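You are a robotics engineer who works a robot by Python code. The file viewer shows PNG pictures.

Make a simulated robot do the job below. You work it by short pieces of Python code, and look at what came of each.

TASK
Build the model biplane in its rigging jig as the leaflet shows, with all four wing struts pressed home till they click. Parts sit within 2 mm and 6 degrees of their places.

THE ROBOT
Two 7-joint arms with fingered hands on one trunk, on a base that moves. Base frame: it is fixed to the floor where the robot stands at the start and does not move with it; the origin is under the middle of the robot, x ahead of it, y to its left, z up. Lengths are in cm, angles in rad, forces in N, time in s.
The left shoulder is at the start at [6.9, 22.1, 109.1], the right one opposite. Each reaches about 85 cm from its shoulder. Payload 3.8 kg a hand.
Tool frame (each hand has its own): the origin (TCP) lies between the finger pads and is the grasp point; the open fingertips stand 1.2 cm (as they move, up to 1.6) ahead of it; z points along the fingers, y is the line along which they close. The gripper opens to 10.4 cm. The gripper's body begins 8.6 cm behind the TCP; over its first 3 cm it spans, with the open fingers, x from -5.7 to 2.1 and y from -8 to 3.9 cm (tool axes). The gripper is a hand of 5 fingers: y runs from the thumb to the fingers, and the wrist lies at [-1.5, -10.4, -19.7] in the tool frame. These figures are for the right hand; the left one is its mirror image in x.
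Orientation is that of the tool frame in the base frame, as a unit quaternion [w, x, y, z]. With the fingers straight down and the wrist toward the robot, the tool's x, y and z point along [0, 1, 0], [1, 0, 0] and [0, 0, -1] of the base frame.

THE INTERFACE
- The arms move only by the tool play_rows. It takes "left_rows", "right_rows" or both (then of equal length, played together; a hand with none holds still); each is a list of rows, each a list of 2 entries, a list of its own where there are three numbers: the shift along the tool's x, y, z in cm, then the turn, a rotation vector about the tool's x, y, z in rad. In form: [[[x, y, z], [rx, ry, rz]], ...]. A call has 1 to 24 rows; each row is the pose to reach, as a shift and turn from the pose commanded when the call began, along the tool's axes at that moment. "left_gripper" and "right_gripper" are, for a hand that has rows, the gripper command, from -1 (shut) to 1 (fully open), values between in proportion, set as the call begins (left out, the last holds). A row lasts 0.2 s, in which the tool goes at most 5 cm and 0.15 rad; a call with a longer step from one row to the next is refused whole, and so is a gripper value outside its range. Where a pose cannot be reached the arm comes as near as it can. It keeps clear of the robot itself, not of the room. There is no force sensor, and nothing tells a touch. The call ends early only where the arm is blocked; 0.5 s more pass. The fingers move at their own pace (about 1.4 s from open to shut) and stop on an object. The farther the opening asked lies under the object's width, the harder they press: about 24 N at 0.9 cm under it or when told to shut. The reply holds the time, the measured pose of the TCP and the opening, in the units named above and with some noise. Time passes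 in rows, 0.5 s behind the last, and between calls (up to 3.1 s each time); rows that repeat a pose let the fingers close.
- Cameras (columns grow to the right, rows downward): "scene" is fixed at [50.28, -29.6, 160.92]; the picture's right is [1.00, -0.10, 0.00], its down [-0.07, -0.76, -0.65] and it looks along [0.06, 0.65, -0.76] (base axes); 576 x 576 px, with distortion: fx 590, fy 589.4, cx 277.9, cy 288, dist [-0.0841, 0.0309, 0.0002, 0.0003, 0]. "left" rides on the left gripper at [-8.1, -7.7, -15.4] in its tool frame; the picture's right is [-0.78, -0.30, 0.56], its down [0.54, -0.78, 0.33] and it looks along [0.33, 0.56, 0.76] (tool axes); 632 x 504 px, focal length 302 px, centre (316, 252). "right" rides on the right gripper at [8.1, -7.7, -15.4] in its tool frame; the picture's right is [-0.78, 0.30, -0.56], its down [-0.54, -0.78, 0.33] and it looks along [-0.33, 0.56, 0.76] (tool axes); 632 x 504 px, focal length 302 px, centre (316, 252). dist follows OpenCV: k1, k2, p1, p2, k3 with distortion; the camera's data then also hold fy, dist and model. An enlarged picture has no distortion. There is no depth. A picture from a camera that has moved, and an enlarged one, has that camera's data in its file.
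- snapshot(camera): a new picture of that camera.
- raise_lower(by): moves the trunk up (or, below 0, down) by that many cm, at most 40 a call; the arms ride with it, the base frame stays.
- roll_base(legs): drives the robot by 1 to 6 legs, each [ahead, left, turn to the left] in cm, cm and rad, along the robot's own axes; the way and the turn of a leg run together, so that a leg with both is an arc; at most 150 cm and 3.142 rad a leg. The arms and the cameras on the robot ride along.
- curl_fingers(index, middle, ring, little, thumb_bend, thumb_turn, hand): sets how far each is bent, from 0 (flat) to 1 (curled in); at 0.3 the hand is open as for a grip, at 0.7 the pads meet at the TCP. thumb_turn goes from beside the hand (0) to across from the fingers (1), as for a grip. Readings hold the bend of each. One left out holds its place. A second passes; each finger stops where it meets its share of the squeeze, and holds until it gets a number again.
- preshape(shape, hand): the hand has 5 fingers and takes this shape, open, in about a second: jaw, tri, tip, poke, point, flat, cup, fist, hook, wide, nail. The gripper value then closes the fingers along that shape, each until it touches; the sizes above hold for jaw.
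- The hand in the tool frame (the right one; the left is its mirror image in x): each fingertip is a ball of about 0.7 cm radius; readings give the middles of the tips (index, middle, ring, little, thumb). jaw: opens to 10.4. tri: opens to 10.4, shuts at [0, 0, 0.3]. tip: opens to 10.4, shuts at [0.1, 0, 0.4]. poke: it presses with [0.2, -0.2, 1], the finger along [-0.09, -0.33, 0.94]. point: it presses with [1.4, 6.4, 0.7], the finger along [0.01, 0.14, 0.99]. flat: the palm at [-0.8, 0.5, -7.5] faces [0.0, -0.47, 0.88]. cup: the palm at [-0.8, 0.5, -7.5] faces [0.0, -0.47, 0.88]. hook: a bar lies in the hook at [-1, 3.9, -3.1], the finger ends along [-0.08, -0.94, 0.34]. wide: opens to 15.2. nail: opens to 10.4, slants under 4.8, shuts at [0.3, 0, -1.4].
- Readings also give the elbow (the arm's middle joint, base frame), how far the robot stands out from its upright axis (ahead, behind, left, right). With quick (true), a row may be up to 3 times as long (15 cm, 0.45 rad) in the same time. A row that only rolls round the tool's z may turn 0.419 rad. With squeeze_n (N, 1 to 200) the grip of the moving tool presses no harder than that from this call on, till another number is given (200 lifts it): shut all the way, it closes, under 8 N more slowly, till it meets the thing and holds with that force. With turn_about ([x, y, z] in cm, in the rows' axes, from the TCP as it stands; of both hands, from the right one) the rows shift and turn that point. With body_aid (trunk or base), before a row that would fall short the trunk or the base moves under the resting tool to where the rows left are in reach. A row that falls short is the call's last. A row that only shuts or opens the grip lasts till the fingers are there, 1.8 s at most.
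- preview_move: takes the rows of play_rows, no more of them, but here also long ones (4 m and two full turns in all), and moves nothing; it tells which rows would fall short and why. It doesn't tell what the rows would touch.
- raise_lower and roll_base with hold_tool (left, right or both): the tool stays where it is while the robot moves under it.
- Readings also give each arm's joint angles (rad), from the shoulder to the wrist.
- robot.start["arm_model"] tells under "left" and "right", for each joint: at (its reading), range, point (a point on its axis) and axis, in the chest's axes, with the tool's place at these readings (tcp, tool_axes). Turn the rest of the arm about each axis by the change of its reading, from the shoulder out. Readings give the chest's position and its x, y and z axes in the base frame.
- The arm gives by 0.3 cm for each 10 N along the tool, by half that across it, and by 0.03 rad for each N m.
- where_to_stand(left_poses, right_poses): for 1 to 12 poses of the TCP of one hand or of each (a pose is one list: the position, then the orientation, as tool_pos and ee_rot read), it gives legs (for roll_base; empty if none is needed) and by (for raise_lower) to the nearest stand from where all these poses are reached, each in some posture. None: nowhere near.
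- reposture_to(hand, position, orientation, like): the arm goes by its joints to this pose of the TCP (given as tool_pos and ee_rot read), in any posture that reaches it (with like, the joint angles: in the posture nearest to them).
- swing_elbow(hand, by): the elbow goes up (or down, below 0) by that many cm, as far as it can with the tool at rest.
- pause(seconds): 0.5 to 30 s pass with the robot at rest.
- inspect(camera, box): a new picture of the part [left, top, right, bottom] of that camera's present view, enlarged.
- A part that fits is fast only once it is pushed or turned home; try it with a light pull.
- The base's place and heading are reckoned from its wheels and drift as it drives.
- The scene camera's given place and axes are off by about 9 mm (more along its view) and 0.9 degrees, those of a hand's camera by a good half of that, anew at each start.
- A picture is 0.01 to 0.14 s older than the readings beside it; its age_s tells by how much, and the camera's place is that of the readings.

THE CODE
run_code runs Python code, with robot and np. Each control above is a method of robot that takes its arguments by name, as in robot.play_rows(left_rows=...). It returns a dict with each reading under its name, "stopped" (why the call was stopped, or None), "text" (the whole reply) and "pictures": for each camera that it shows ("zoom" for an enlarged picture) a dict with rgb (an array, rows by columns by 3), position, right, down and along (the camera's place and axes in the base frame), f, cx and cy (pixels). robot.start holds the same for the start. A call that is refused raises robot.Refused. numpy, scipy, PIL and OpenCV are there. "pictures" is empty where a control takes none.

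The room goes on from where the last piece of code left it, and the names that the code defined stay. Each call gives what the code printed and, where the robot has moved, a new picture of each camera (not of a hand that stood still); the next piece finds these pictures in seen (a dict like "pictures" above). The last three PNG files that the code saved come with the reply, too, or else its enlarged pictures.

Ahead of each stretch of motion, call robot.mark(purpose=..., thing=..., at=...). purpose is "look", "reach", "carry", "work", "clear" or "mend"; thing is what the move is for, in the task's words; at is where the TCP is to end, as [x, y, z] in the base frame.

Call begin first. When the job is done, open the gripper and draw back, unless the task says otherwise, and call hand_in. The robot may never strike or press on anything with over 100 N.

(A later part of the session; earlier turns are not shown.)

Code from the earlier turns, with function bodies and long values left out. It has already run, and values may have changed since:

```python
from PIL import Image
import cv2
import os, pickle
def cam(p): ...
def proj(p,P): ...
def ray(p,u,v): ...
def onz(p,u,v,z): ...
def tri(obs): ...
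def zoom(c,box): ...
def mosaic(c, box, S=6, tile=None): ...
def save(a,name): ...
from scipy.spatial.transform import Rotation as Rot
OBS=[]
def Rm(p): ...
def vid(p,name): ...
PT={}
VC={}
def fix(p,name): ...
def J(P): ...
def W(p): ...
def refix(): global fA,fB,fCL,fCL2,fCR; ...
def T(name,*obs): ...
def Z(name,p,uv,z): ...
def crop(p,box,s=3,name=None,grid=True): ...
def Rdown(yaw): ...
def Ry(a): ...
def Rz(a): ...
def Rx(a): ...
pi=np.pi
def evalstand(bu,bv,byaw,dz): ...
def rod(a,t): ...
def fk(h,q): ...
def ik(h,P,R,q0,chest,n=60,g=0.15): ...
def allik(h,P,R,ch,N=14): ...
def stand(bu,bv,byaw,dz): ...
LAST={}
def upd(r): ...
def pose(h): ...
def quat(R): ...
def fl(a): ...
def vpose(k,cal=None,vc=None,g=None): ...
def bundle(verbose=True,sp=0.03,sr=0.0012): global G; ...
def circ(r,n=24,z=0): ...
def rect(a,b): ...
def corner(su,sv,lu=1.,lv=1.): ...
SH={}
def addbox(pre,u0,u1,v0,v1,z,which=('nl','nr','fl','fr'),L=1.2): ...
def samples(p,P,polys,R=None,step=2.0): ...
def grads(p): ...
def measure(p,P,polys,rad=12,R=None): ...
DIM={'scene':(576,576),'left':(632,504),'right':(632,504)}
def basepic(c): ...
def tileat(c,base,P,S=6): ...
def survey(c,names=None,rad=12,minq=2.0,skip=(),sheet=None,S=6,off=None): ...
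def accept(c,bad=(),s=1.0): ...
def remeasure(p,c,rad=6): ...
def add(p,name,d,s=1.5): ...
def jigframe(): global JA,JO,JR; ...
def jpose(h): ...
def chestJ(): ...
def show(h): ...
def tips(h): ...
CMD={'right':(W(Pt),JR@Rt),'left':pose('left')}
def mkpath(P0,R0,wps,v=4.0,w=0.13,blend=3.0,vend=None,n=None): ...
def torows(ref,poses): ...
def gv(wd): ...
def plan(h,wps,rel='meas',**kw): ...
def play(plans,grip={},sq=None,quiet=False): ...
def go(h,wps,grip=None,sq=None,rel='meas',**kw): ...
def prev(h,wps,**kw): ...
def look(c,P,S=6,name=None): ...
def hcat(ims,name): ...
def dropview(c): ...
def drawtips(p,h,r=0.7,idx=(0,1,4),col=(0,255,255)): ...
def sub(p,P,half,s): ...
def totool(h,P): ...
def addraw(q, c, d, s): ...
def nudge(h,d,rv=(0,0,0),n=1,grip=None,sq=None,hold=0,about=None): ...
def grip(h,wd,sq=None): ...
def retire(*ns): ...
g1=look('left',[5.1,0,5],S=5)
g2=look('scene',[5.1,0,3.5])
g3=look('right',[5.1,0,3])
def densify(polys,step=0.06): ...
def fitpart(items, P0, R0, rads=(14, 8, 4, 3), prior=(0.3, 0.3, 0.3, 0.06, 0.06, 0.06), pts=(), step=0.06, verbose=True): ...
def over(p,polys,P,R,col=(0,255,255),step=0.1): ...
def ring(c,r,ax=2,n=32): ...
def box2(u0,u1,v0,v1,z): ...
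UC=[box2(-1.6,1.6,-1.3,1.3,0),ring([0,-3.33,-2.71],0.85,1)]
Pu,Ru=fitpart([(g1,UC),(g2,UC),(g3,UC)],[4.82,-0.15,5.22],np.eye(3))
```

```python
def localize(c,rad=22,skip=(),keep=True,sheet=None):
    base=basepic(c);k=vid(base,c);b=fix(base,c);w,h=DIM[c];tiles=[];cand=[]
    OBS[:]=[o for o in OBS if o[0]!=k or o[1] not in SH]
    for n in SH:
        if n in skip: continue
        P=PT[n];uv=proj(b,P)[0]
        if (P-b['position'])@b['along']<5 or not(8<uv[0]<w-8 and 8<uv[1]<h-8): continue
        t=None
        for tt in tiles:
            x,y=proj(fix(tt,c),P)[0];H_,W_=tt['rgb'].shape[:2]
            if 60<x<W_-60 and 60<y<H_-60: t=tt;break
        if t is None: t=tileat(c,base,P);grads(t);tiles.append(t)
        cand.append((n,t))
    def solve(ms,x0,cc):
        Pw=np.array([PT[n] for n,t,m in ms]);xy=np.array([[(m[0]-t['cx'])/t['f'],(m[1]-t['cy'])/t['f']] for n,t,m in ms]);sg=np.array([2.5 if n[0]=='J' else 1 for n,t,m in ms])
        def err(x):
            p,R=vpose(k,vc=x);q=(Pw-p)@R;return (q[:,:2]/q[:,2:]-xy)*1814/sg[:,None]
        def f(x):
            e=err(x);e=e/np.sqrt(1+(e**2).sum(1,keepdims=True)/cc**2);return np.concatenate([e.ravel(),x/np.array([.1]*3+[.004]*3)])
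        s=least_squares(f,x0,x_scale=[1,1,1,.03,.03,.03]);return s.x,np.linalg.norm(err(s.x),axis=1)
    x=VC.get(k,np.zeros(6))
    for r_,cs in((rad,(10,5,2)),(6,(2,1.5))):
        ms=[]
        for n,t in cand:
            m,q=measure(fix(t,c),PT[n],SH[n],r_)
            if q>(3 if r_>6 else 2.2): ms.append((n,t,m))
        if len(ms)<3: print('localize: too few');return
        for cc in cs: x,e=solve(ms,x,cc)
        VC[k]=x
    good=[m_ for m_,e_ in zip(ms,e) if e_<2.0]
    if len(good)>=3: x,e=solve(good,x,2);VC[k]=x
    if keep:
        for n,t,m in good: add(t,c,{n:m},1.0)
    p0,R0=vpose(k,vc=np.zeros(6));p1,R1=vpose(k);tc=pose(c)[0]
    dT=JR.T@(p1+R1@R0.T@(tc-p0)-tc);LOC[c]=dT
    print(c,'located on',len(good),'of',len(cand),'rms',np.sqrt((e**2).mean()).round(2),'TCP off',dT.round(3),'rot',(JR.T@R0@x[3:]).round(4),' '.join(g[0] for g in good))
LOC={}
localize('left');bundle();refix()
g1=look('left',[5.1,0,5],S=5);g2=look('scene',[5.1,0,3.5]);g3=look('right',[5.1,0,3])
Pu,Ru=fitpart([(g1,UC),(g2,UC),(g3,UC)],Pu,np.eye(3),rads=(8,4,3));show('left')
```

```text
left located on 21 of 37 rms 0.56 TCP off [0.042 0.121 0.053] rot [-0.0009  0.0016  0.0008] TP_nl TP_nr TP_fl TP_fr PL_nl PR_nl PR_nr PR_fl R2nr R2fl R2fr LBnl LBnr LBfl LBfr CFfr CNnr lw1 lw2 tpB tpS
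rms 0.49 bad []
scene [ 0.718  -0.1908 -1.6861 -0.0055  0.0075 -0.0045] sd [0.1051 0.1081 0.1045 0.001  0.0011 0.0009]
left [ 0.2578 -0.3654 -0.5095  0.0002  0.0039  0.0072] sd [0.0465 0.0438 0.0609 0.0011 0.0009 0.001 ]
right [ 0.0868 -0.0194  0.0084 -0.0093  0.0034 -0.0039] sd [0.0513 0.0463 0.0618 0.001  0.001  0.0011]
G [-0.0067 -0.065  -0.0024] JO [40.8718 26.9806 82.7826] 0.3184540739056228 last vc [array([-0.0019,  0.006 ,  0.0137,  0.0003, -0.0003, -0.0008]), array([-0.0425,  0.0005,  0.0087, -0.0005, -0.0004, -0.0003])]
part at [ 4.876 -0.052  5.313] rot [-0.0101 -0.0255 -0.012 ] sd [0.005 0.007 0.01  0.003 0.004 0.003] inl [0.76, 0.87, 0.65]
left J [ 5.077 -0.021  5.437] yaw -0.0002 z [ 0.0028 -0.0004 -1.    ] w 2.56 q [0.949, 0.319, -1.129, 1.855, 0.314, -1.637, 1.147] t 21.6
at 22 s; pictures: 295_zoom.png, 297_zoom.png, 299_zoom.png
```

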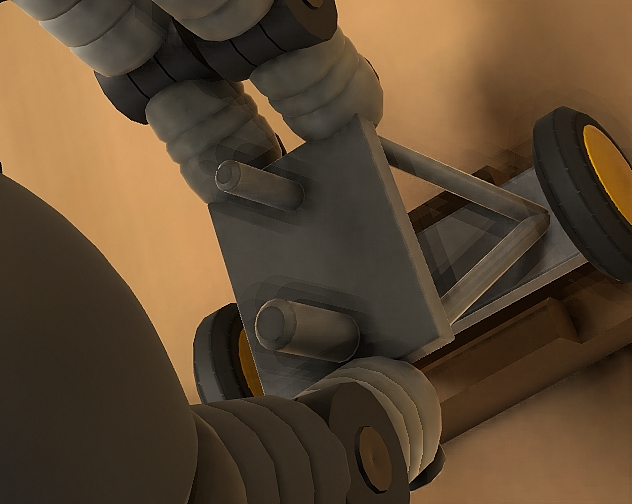

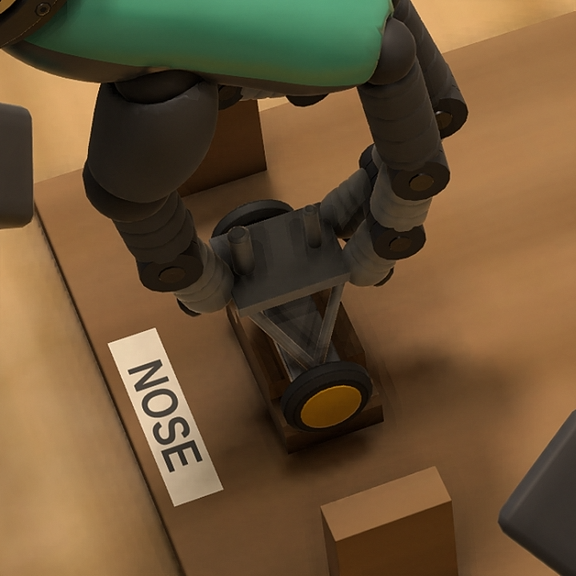

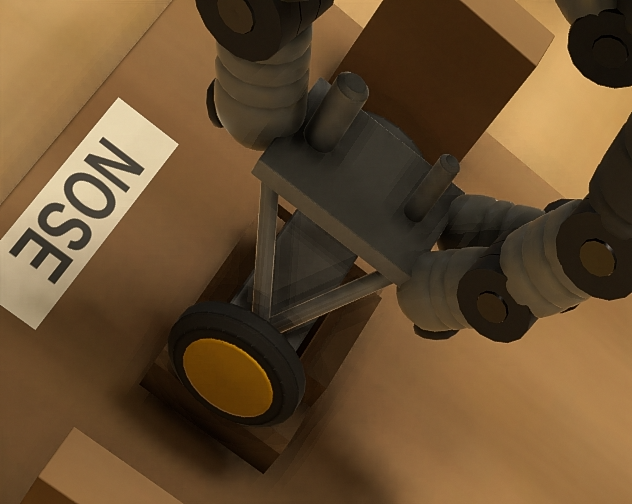

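```python
def tiny(): save(np.zeros((8,8,3),np.uint8),'t.png')
def partmove(h,Pp,Rp,targets,grip=None,sq=None,**kw):
    # move the hand so that the part (now Pp,Rp) passes through the targets
    P,R=jpose(h);wps=[]
    for Pt_,Rt_ in targets:
        Q=Rt_@Rp.T;wps.append((np.array(Pt_,float)+Q@(P-Pp),Q@R))
    return go(h,wps,grip=grip,sq=sq,**kw)
I3=np.eye(3);Rb=Rx(-0.009)
r=partmove('left',Pu,Ru,[([5.135,0,4.95],Rb),([5.135,0,3.88],Rb)],v=0.45,blend=0.2)
g1=look('left',[5.1,0,4],S=5);g2=look('scene',[5.1,0,3]);g3=look('right',[5.1,0,2.5])
Pu,Ru=fitpart([(g1,UC),(g2,UC),(g3,UC)],[5.135,0,3.99],I3,rads=(10,6,4,3))
hcat([over(g,UC,Pu,Ru) for g in(g2,g1,g3)],'v.png')
```

```text
left J [5.472 0.122 4.297] yaw 0.0125 z [-0.0216 -0.001  -0.9998] w 2.51 q [0.937, 0.314, -1.127, 1.817, 0.319, -1.616, 1.143] t 23.1
   rows 5 meas-cmd [ 0.046 -0.036  0.185] [-0.0026  0.0005  0.0037]
part at [5.192 0.072 3.859] rot [ 0.1289 -0.0067 -0.0041] sd [0.005 0.008 0.012 0.003 0.005 0.004] inl [0.54, 0.56, 0.58]
at 23 s; pictures: scene, left, v.png
```

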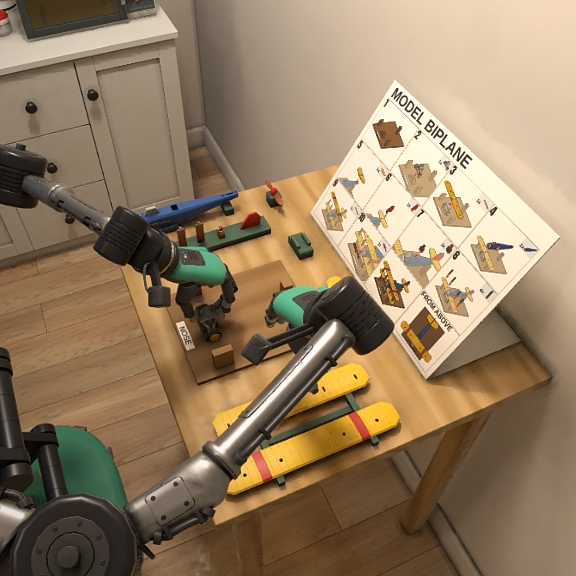

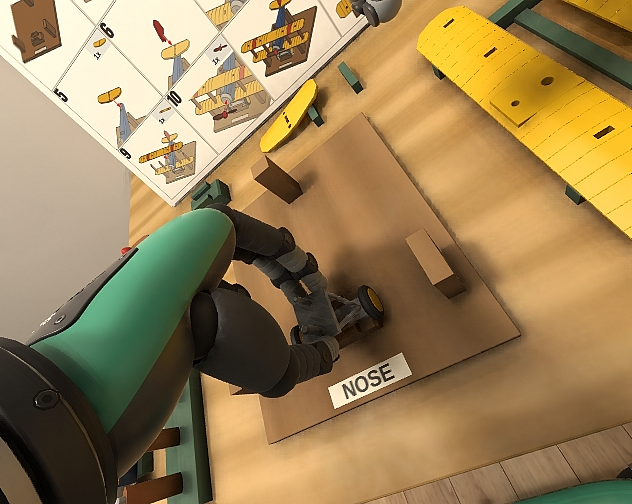

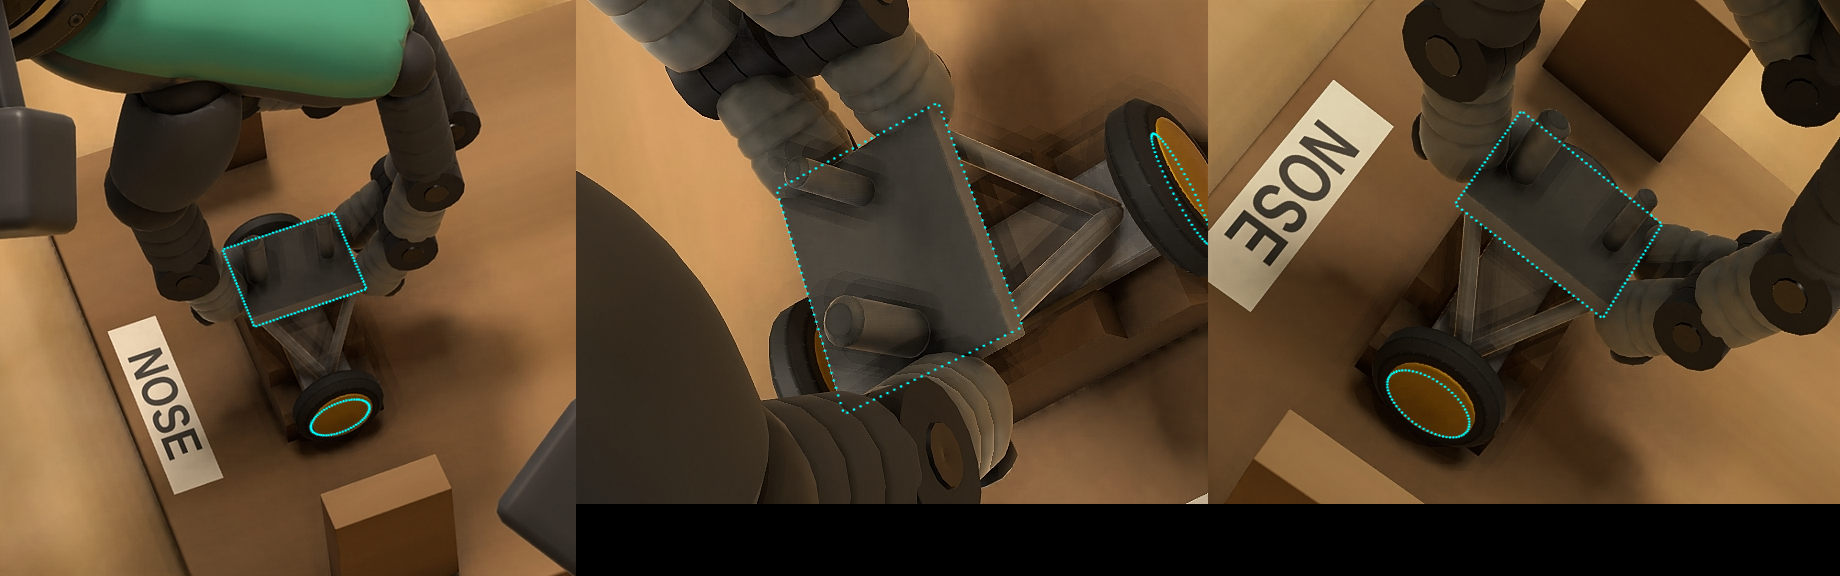

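```python
localize('left')
g1=look('left',[5.1,0,4],S=5)
Pu,Ru=fitpart([(g1,UC),(g2,UC),(g3,UC)],[5.27,0.09,4.17],Rb,rads=(8,5,4,3),prior=(.2,.2,.2,.015,.015,.015))
hcat([over(g,UC,Pu,Ru) for g in(g2,g1,g3)],'v.png')
```

```text
left located on 20 of 37 rms 0.32 TCP off [ 0.103  0.018 -0.026] rot [-0.001  -0.0026 -0.0004] TP_nl TP_nr TP_fl TP_fr PL_nl PL_nr PR_nl PR_fl R2nl R2nr R2fr LBnl LBnr LBfl LBfr CNnr lw1 lw2 tpB tpS
part at [5.175 0.115 4.001] rot [-0.0335  0.0007 -0.0014] sd [0.005 0.007 0.01  0.002 0.004 0.003] inl [0.72, 0.84, 0.75]
at 23 s; pictures: v.png
```

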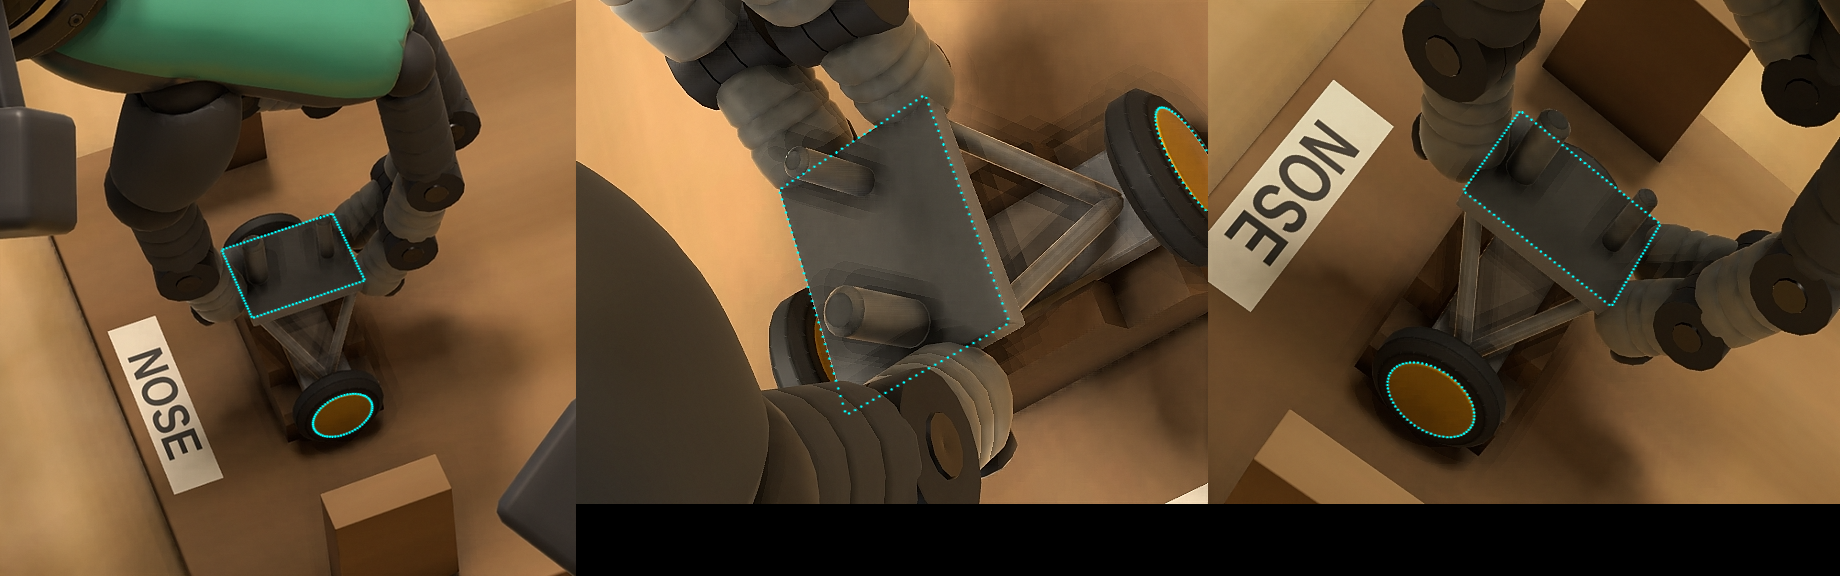

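```python
robot.mark(purpose='clear',thing='undercarriage',at=fl(W([5.4,0.1,10])))
grip('left',5.0)
robot.mark(purpose='reach',thing='fuselage',at=fl(W([8,26.9,10])))
r=go('left',[([5.3,0.1,12.5],Rdown(0)),([8,20,13],Rdown(-1.25)),([8,26.9,10],Rdown(-pi/2))],blend=3)
localize('left')
g2=look('scene',[5.1,0,3]);g3=look('right',[5.1,0,2.5]);g1=look('left',[5.1,0,3])
Pu,Ru=fitpart([(g1,UC[:1]),(g2,UC),(g3,UC)],[5.15,0.03,3.99],Rb,rads=(8,5,4,3),prior=(.2,.2,.2,.015,.015,.015))
hcat([over(g,UC,Pu,Ru) for g in(g2,g1,g3)],'v.png')
```

```text
left J [5.503 0.123 4.257] yaw 0.0125 z [-0.0216 -0.001  -0.9998] w 4.99 q [0.937, 0.314, -1.129, 1.815, 0.318, -1.616, 1.143] t 24.7
   tips [[-0.91, 3.18, 0.39], [0.82, 3.21, 0.42], [0.05, -3.26, 0.29]]
left J [ 8.245 26.9    9.977] yaw -1.5718 z [ 0.0056 -0.0029 -1.    ] w 4.99 q [0.997, 0.84, -0.698, 1.415, 1.688, -1.567, -1.192] t 28.4
   rows 16 meas-cmd [ 0.228 -0.011  0.051] [-0.0056 -0.0051  0.0027]
left located on 35 of 44 rms 0.45 TCP off [ 0.009 -0.088  0.019] rot [ 0.0014 -0.      0.0039] TP_nl TP_nr TP_fl TP_fr PL_nl PL_nr PL_fl PL_fr PR_nl PR_nr PR_fl PR_fr Hnr R2nl R2nr R2fl R2fr JNR JFR LBnl LBnr LBfl LBfr CFfl CNnl lwB lwS lw1 uw1 lw2 uw2 lw3 uw3 lw4 uw4
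part at [5.162 0.062 3.969] rot [-0.0072  0.0033  0.0026] sd [0.004 0.004 0.004 0.003 0.003 0.003] inl [0.87, 0.97, 0.97]
at 28 s; pictures: scene, left, v.png
```

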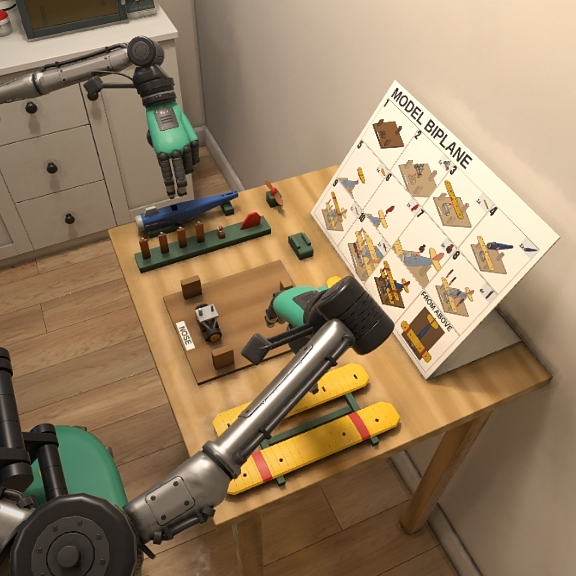

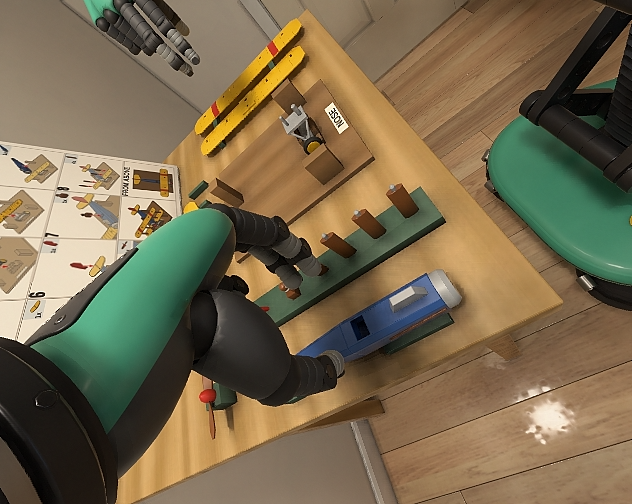

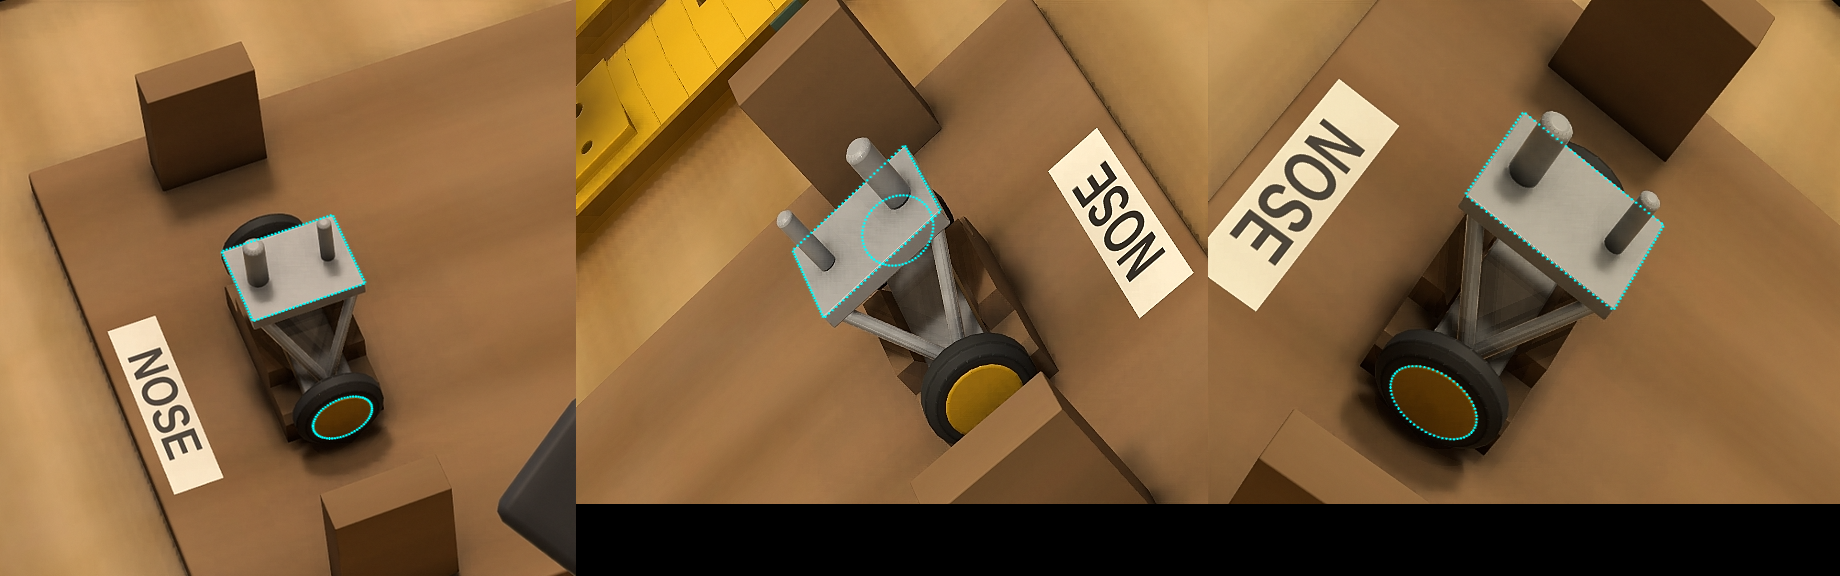

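```python
bundle();refix()
def TT_(name,*obs):
    P,e=tri([(obs[i],*obs[i+1]) for i in range(0,len(obs),2)]);print(name,J(P).round(2),'e',round(max(e),2),end='; ');return J(P)
T=TT_
g2=look('scene',[5.1,0,3]);g3=look('right',[5.1,0,2.5]);g1=look('left',[5.1,0,3])
T('pinB',g2,(253,246),g1,(858-576,148),g3,(1556-1208,121));T('pinS',g2,(325,222),g1,(785-576,217),g3,(1651-1208,198));print()
for n in('lwB','lwS','lw1','lw2','lw3','lw4','uw1','uw2','uw3','uw4'): print(n,J(PT[n]).round(3),end='; ')
print()
ca=look('right',[0,-18,0.7],S=4);cb=look('scene',[0,-22,0.7]);cc=look('right',[12,-18.5,0.7],S=5)
hcat([ca,cb,cc],'v.png')
```

```text
rms 0.48 bad []
scene [ 0.6806 -0.2528 -1.66   -0.006   0.008  -0.0038] sd [0.1001 0.1017 0.0961 0.001  0.001  0.0008]
left [ 0.1997 -0.3802 -0.4576  0.0002  0.0045  0.007 ] sd [0.038  0.0348 0.0524 0.0009 0.0007 0.0008]
right [ 0.0866 -0.0712  0.0217 -0.0099  0.0034 -0.0036] sd [0.0495 0.0412 0.0578 0.0009 0.0009 0.001 ]
G [-0.0537 -0.0205 -0.0027] JO [40.8785 27.025  82.7735] 0.31776670841179605 last vc [array([-0.0135, -0.0081,  0.0394,  0.002 , -0.0002, -0.0003]), array([-0.0075, -0.0195,  0.0009, -0.002 , -0.0007, -0.002 ])]
pinB [4.15 0.1  5.44] e 0.07; pinS [6.18 0.1  5.44] e 0.08; 
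lwB [ 12.154 -19.228   0.997]; lwS [ 12.16  -17.231   0.99 ]; lw1 [ 22.644 -18.722   0.98 ]; lw2 [ 17.157 -18.726   0.981]; lw3 [  7.168 -18.735   0.989]; lw4 [  1.677 -18.734   0.992]; uw1 [ 21.974 -26.617   0.987]; uw2 [ 16.481 -26.617   0.989]; uw3 [  6.498 -26.616   0.991]; uw4 [  1.009 -26.612   0.99 ];
at 28 s; pictures: v.png
```

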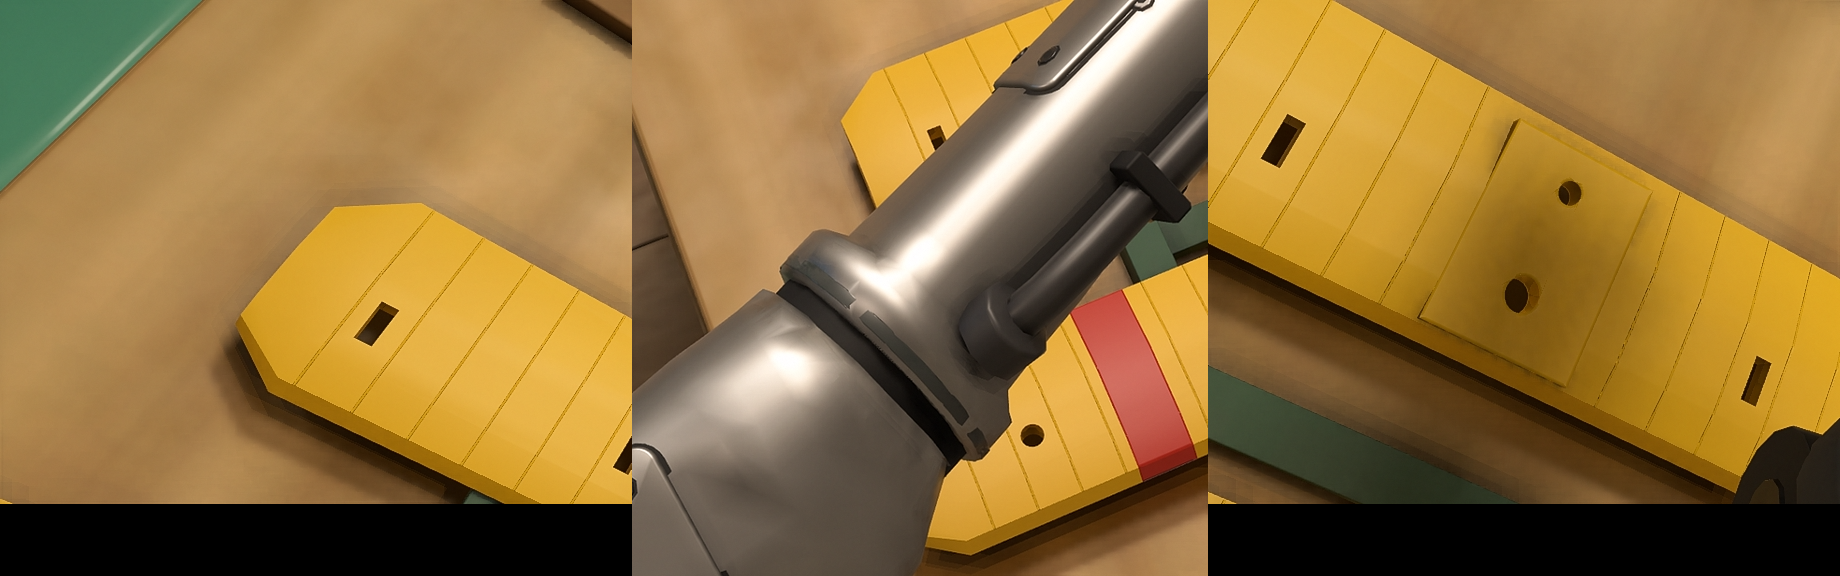

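```python
T('TE',ca,(420,203),fB,(289,567),fCR,(933,1523),fCL2,(1374,752));T('tipT',ca,(335,207),fB,(251,622),fCR,(962,1581),fCL2,(1462,744));T('tipL',ca,(240,315),fB,(291,709),fCR,(1093,1601),fCL2,(1556,642))
T('LEtop',ca,(274,376),fB,(349,714),fCL2,(1524,595));T('LEbot',ca,(268,392),fB,(353,727),fCR,(1145,1559));print()
T('pad nl',cc,(1519-1208,119),fB,(654,434),fCL2,(979,570));T('pad nr',cc,(1421-1208,317),fB,(716,560),fCL2,(1088,453));T('pad fr',cc,(1566-1208,385),fB,(824,519));print()
T('uTE',fB,(314,882),fCR,(1266,1670));T('utipT',fB,(278,940),fCR,(1294,1727));T('utipL',fB,(320,1042),fCR,(1407,1742));T('uLEbot',fB,(385,1062),fCR,(1449,1697));print()
T('red TE',fB,(486,812),fCR,(1299,1499));T('red TE2',fB,(539,792),fCR,(1309,1448),fCL2,(1466,425));T('red LEbot',fB,(615,965),fCR,(1478,1483));T('red LEbot2',fB,(561,987),fCR,(1472,1532))
s1=crop(fCL2,[860,500,1060,620],5);s2=crop(fB,[690,480,890,600],5);hcat([s1,s2],'v.png')
```

```text
TE [  0.89 -16.06   0.57] e 0.13; tipT [ -0.33 -16.97   0.46] e 0.06; tipL [ -0.31 -19.68   0.73] e 0.06; LEtop [  0.85 -20.4    0.81] e 0.11; LEbot [  0.89 -20.65   0.58] e 0.06; 
pad nl [ 10.67 -16.47   1.  ] e 0.03; pad nr [ 10.67 -20.29   0.93] e 0.01; pad fr [ 13.67 -20.25   0.77] e 0.02; 
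uTE [ -1.24 -23.91   0.53] e 0.0; utipT [ -2.47 -24.83   0.43] e 0.01; utipL [ -2.47 -27.56   0.71] e 0.02; uLEbot [ -1.24 -28.52   0.58] e 0.01; 
red TE [  3.05 -23.94   0.57] e 0.01; red TE2 [  4.39 -23.95   0.5 ] e 0.02; red LEbot [  4.41 -28.51   0.52] e 0.03; red LEbot2 [  3.06 -28.52   0.58] e 0.02;
at 28 s; pictures: v.png
```

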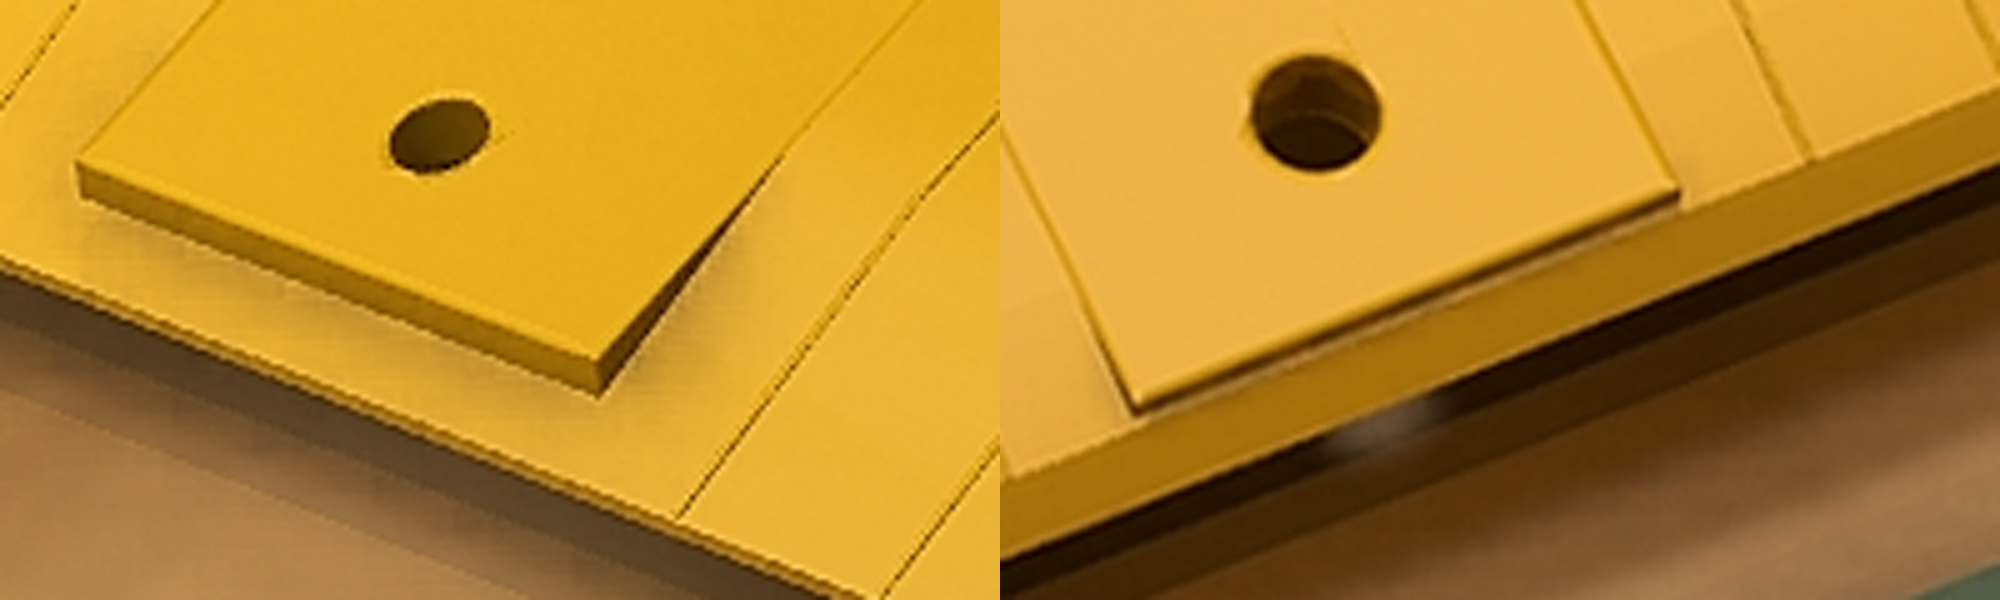

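```python
T('bar far l',fB,(1075,517),fCR,(1330,934),fCL2,(830,328));T('bar far r',fB,(1095,549),fCR,(1363,943),fCL2,(857,303))
T('bar near l',fB,(577,721),fCR,(1239,1371),fCL2,(1325,484));T('bar near r',fB,(592,753),fCR,(1281,1381),fCL2,(1357,454))
show('right');print(J(CMD['right'][0]),LAST['right_fingertips'])
tiny()
```

```text
bar far l [ 19.82 -22.18  -0.41] e 0.02; bar far r [ 19.84 -23.16  -0.45] e 0.11; bar near l [  6.2  -22.17  -0.45] e 0.13; bar near r [  6.16 -23.15  -0.39] e 0.13; right J [ 12.09  -17.656  13.137] yaw 1.5744 z [ 0.0017 -0.0023 -1.    ] w 10.22 q [1.363, 0.812, -1.141, 1.292, 1.892, -1.424, -1.152] t 28.4
[ 12.0624 -17.739   13.0724] [[0.79, 5.77, 0.35], [-0.91, 5.93, 0.39], [-2.45, -0.66, -5.47], [-3.73, -0.96, -6.08], [-0.04, -6.06, 0.2]]
at 28 s; pictures: t.png
```

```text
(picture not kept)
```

```python
robot.mark(purpose='reach',thing='lower wing',at=fl(W([12.12,-18.22,0.82])))
r=go('right',[([12.12,-18.22,5],Rdown(pi/2)),([12.12,-18.22,0.84],Rdown(pi/2))],grip=5.9,rel='cmd',v=2.2,blend=1.5)
print(tips('right')[[0,1,4]])
localize('right')
hcat([look('right',[12.1,-18.3,0.7],S=3.5),look('left',[12.1,-18.3,0.7])],'v.png')
```

```text
right J [ 12.007 -18.134   0.727] yaw 1.5744 z [ 0.0017 -0.0023 -1.    ] w 5.97 q [1.182, 0.747, -1.182, 1.157, 1.855, -1.267, -1.34] t 30.2
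   rows 8 meas-cmd [-0.113  0.086 -0.113] [-0.0023 -0.0017  0.0037]
[[ 11.0045 -14.6189   0.2968]
 [ 12.8938 -14.4418   0.3696]
 [ 12.0109 -21.9249   0.4652]]
right located on 22 of 37 rms 0.59 TCP off [-0.145  0.008  0.076] rot [ 0.0012  0.0008 -0.0005] TP_nl TP_nr TP_fl TP_fr PL_fl PL_fr PR_nl Hfl Hfr JFL LBnl LBnr LBfl LBfr CFfl CFfr CNnl CNnr lw1 uw2 lw3 uw3
at 30 s; pictures: scene, right, v.png
```

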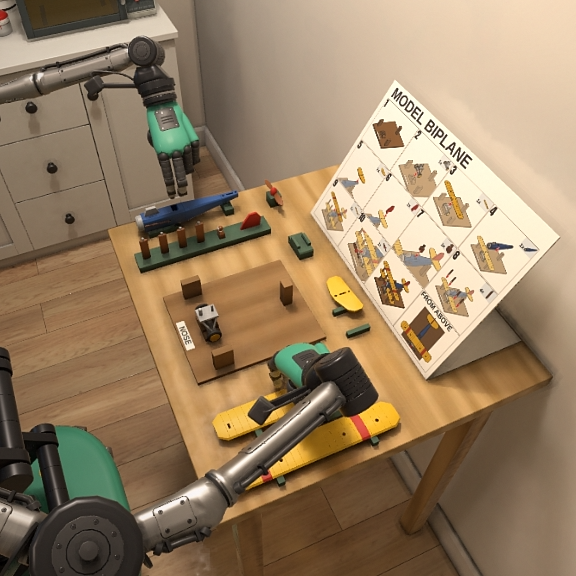

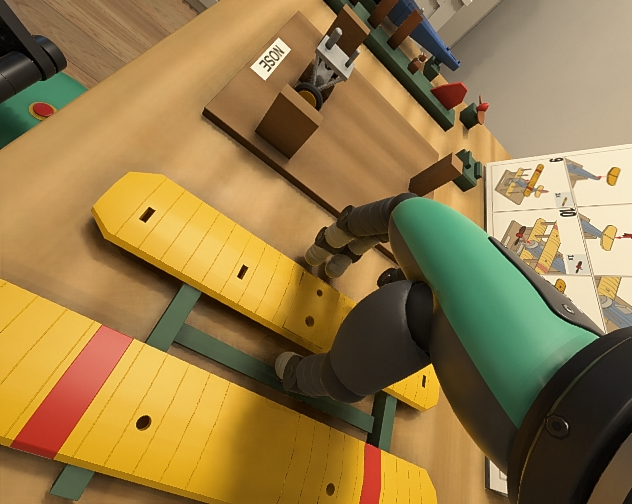

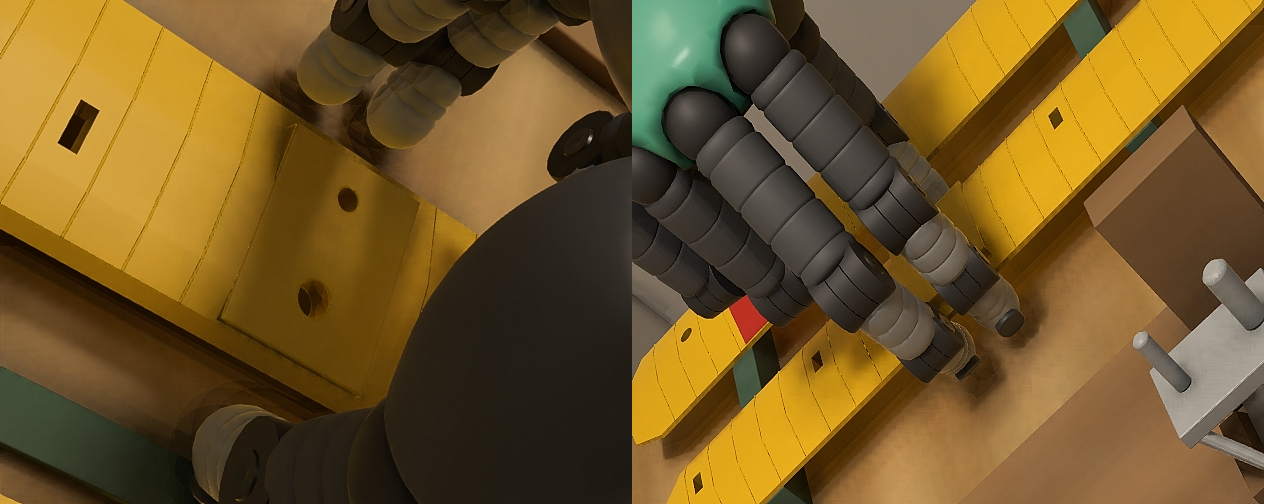

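```python
retire('lwB','lwS','lw1','lw2','lw3','lw4')
grip('right',0,10)
# wing frame: the big hole's top, axes as on the jig
LWs=[box2(.5-.42,.5+.42,v_-.165,v_+.165,0) for v_ in(-10.485,-4.995,4.995,10.485)]
LWh=[ring([0,0,0],.33),ring([2,0,0],.23)]
LW=LWs+LWh
def tilesfor(c,P,R,cs,S=6):
    b=basepic(c);fb=fix(b,c);w,h=DIM[c];out=[]
    for X in cs:
        p=np.array(P)+R@np.array(X,float);u,v=proj(fb,W(p))[0]
        if 5<u<w-5 and 5<v<h-5: out.append(fix(tileat(c,b,W(p),S),c))
    return out
Pw,Rw=np.array([12.157,-19.228,.99]),Rz(pi/2)
localize('right')
ts=tilesfor('right',Pw,Rw,[[.5,10.5,0],[.5,5,0],[1,0,0],[.5,-10.5,0]])+tilesfor('left',Pw,Rw,[[.5,5,0],[.5,-8,0]])
Pw,Rw=fitpart([(t,LW) for t in ts],Pw,Rw,rads=(20,12,6,3),prior=(.3,.3,.1,.03,.03,.03),step=.04)
def sheet(ts,polys,P,R,name='v.png',s=0.6):
    ims=[cv2.resize(over(t,polys,P,R)['rgb'],None,fx=s,fy=s,interpolation=cv2.INTER_AREA) for t in ts];hcat(ims,name)
sheet(ts,LW,Pw,Rw,s=.5)
```

```text
right J [ 12.159 -18.248   0.667] yaw 1.5744 z [ 0.0017 -0.0023 -1.    ] w 4.01 q [1.18, 0.749, -1.182, 1.155, 1.855, -1.264, -1.342] t 31.5
   tips [[0.8, 2.51, 0.42], [-0.82, 2.6, 0.4], [0.01, -2.92, 0.3]]
right located on 20 of 31 rms 0.56 TCP off [-0.062  0.108  0.073] rot [ 0.0011 -0.0006 -0.0001] TP_nl TP_nr TP_fl TP_fr PL_fl PL_fr PR_nl Hfl Hfr JFL LBnl LBnr LBfl LBfr CFfl CFfr CNnl CNnr uw2 uw3
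part at [ 12.174 -19.349   1.072] rot [-0.005   0.0137  1.5683] sd [0.003 0.004 0.006 0.006 0.001 0.001] inl [0.59, 0.59, 0.69, 0.81, 0.13, 0.09]
at 32 s; pictures: scene, right, v.png
```

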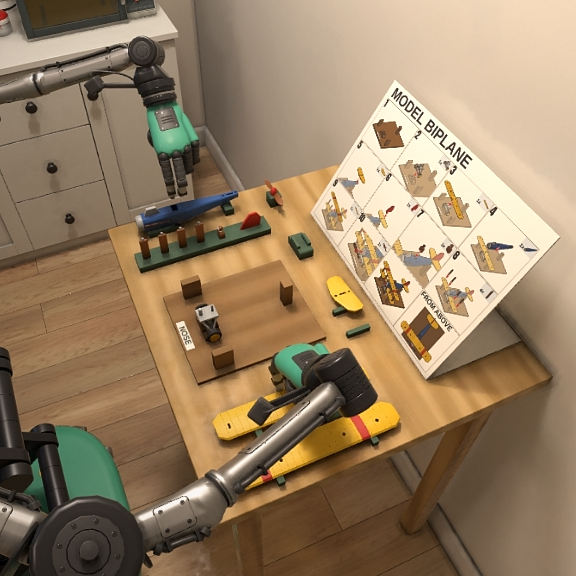

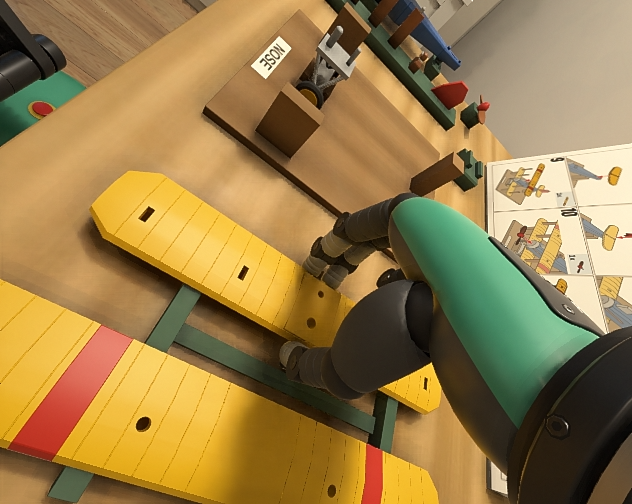

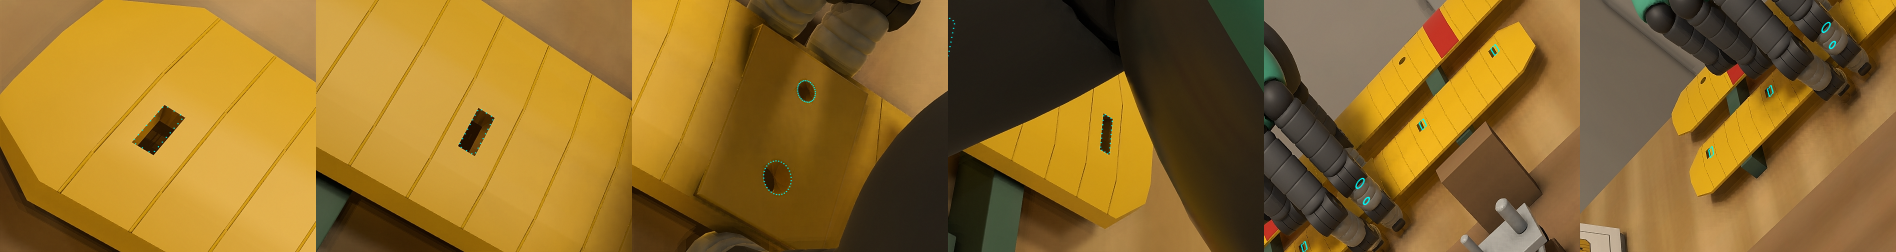

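```python
robot.mark(purpose='carry',thing='lower wing',at=fl(W([5.35,0.06,4.3])))
wp=[([12.12,-18.22,8.5],Rdown(pi/2)),([5.33,0.06,9.0],Rdown(0)),([5.33,0.06,6.4],Rdown(0))]
prev('right',wp,rel='cmd')
Pg,Rg=jpose('right');Pg=Pg+LOC['right'];relP,relR=Rg.T@(Pw-Pg),Rg.T@Rw
r=go('right',wp,rel='cmd',v=3.2,blend=2.5)
localize('right');localize('left')
Pg,Rg=jpose('right');Pg=Pg+LOC['right'];Pw,Rw=Pg+Rg@relP,Rg@relR;print(Pw)
ts=tilesfor('right',Pw,Rw,[[.5,10.5,0],[.5,5,0],[1,0,0],[.5,-10.5,0]])+tilesfor('left',Pw,Rw,[[.5,8,0],[.5,0,0]])+tilesfor('scene',Pw,Rw,[[.5,6,0],[.5,-6,0]])
Pw,Rw=fitpart([(t,LW) for t in ts],Pw,Rw,rads=(20,12,6,3),prior=(.3,.3,.2,.03,.03,.03),step=.04)
def sheet(ts,polys,P,R,name='v.png',s=0.7,nc=4):
    ims=[cv2.resize(over(t,polys,P,R)['rgb'][:504,:576],None,fx=s,fy=s,interpolation=cv2.INTER_AREA) for t in ts]
    while len(ims)>nc and len(ims)%nc: ims.append(ims[0]*0)
    save(np.vstack([np.hstack(ims[i:i+nc]) for i in range(0,len(ims),nc)]),name)
sheet(ts,LW,Pw,Rw)
```

```text
16 every row is in reach
right fingertips at the last pose, as now bent (base frame): [[48.1, 30.3, 88.8], [48.7, 28.7, 88.8], [46.0, 26.2, 94.9], [46.3, 25.1, 95.6], [43.2, 27.8, 88.9]]
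right J [ 5.139 -0.001  6.377] yaw -0.0012 z [-0.0028  0.0004 -1.    ] w 0.01 q [1.241, 0.564, -1.389, 1.963, 0.581, -1.513, 1.356] t 35.4
   rows 17 meas-cmd [-0.191 -0.061 -0.023] [ 0.0004  0.0028 -0.0012]
right located on 24 of 36 rms 0.5 TCP off [0.15  0.061 0.186] rot [ 0.0002 -0.0001 -0.0025] TP_nl TP_nr TP_fl TP_fr PL_nl PL_nr PL_fl PL_fr PR_nl PR_nr Hfl Hfr R2fl R2fr JFL LBnl LBnr LBfl LBfr CNnl CNnr uw4 tpB tpS
left located on 28 of 38 rms 0.46 TCP off [-0.06   0.019 -0.073] rot [-0.0005  0.0032 -0.0017] TP_nl TP_nr TP_fl TP_fr PL_nl PL_nr PL_fl PL_fr PR_nl PR_fl PR_fr Hnr R2nl R2nr R2fl R2fr JNR JFR LBnl LBnr LBfl LBfr CFfl CFfr CNnl uw1 uw2 uw4
[ 4.0787 -0.0118  6.8962]
part at [ 4.01  -0.018  6.948] rot [-0.0013  0.0272  0.0066] sd [0.007 0.006 0.008 0.001 0.009 0.001] inl [0.0, 0.0, 0.21, 0.13, 0.23, 0.15, 0.21, 0.25]
at 35 s; pictures: scene, right, v.png
```

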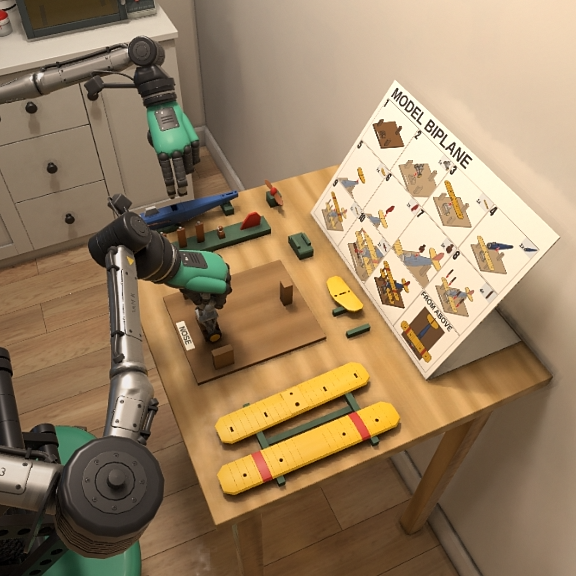

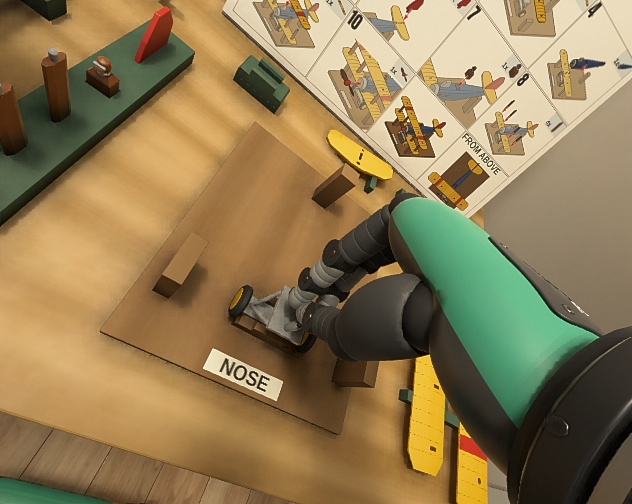

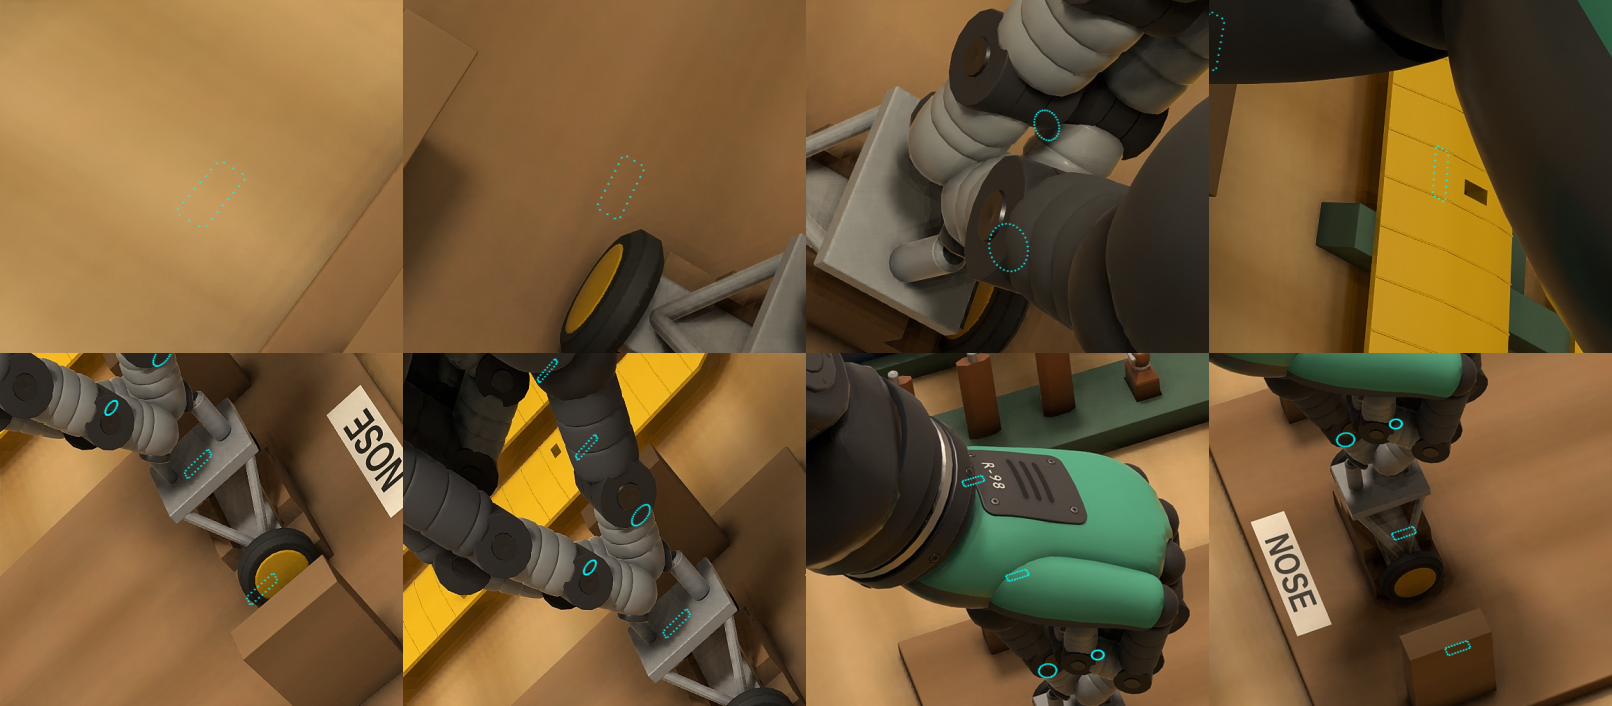

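```python
import glob
fs=sorted(glob.glob('*_*.png'),key=os.path.getmtime)
print(len(fs),[f for f in fs if 'zoom' not in f][-12:])
im=Image.open([f for f in fs if 'zoom' in f][-1]);print(im.info)
print(LAST['right_fingertips'],LAST['right_bend'])
tiny()
```

```text
0 []
Traceback (most recent call last):
  File "code38", line 5, in <module>
    im=Image.open([f for f in fs if 'zoom' in f][-1]);print(im.info)
                  ~~~~~~~~~~~~~~~~~~~~~~~~~~~~~~^^^^
IndexError: list index out of range
at 35 s; pictures: none, as the robot has not moved
```

```python
print(os.getcwd(),os.listdir('.')[:20],len(os.listdir('.')))
print(LAST['right_fingertips'],LAST['right_bend'])
tiny()
```

```text
/workdir/runs/start0 ['now.json', '.link', 'CL.png', 'r.png', 't.png', 'a2.png', 'leaf.png', '.new', 'A.png', 'c4.png', '.mark', 'B.png', 'c.png', 's.png', '.shown', 'v.png', 'l.png', 'u.png', 'printed.txt', 'pics'] 22
[[0.88, 0.24, 0.33], [-1.01, 0.3, 0.26], [-2.46, -0.5, -6.44], [-3.67, -0.55, -7.14], [-0.04, -0.4, 0.21]] [0.71, 0.71, 1.0, 1.0, 0.7, 1.0]
at 35 s; pictures: t.png
```

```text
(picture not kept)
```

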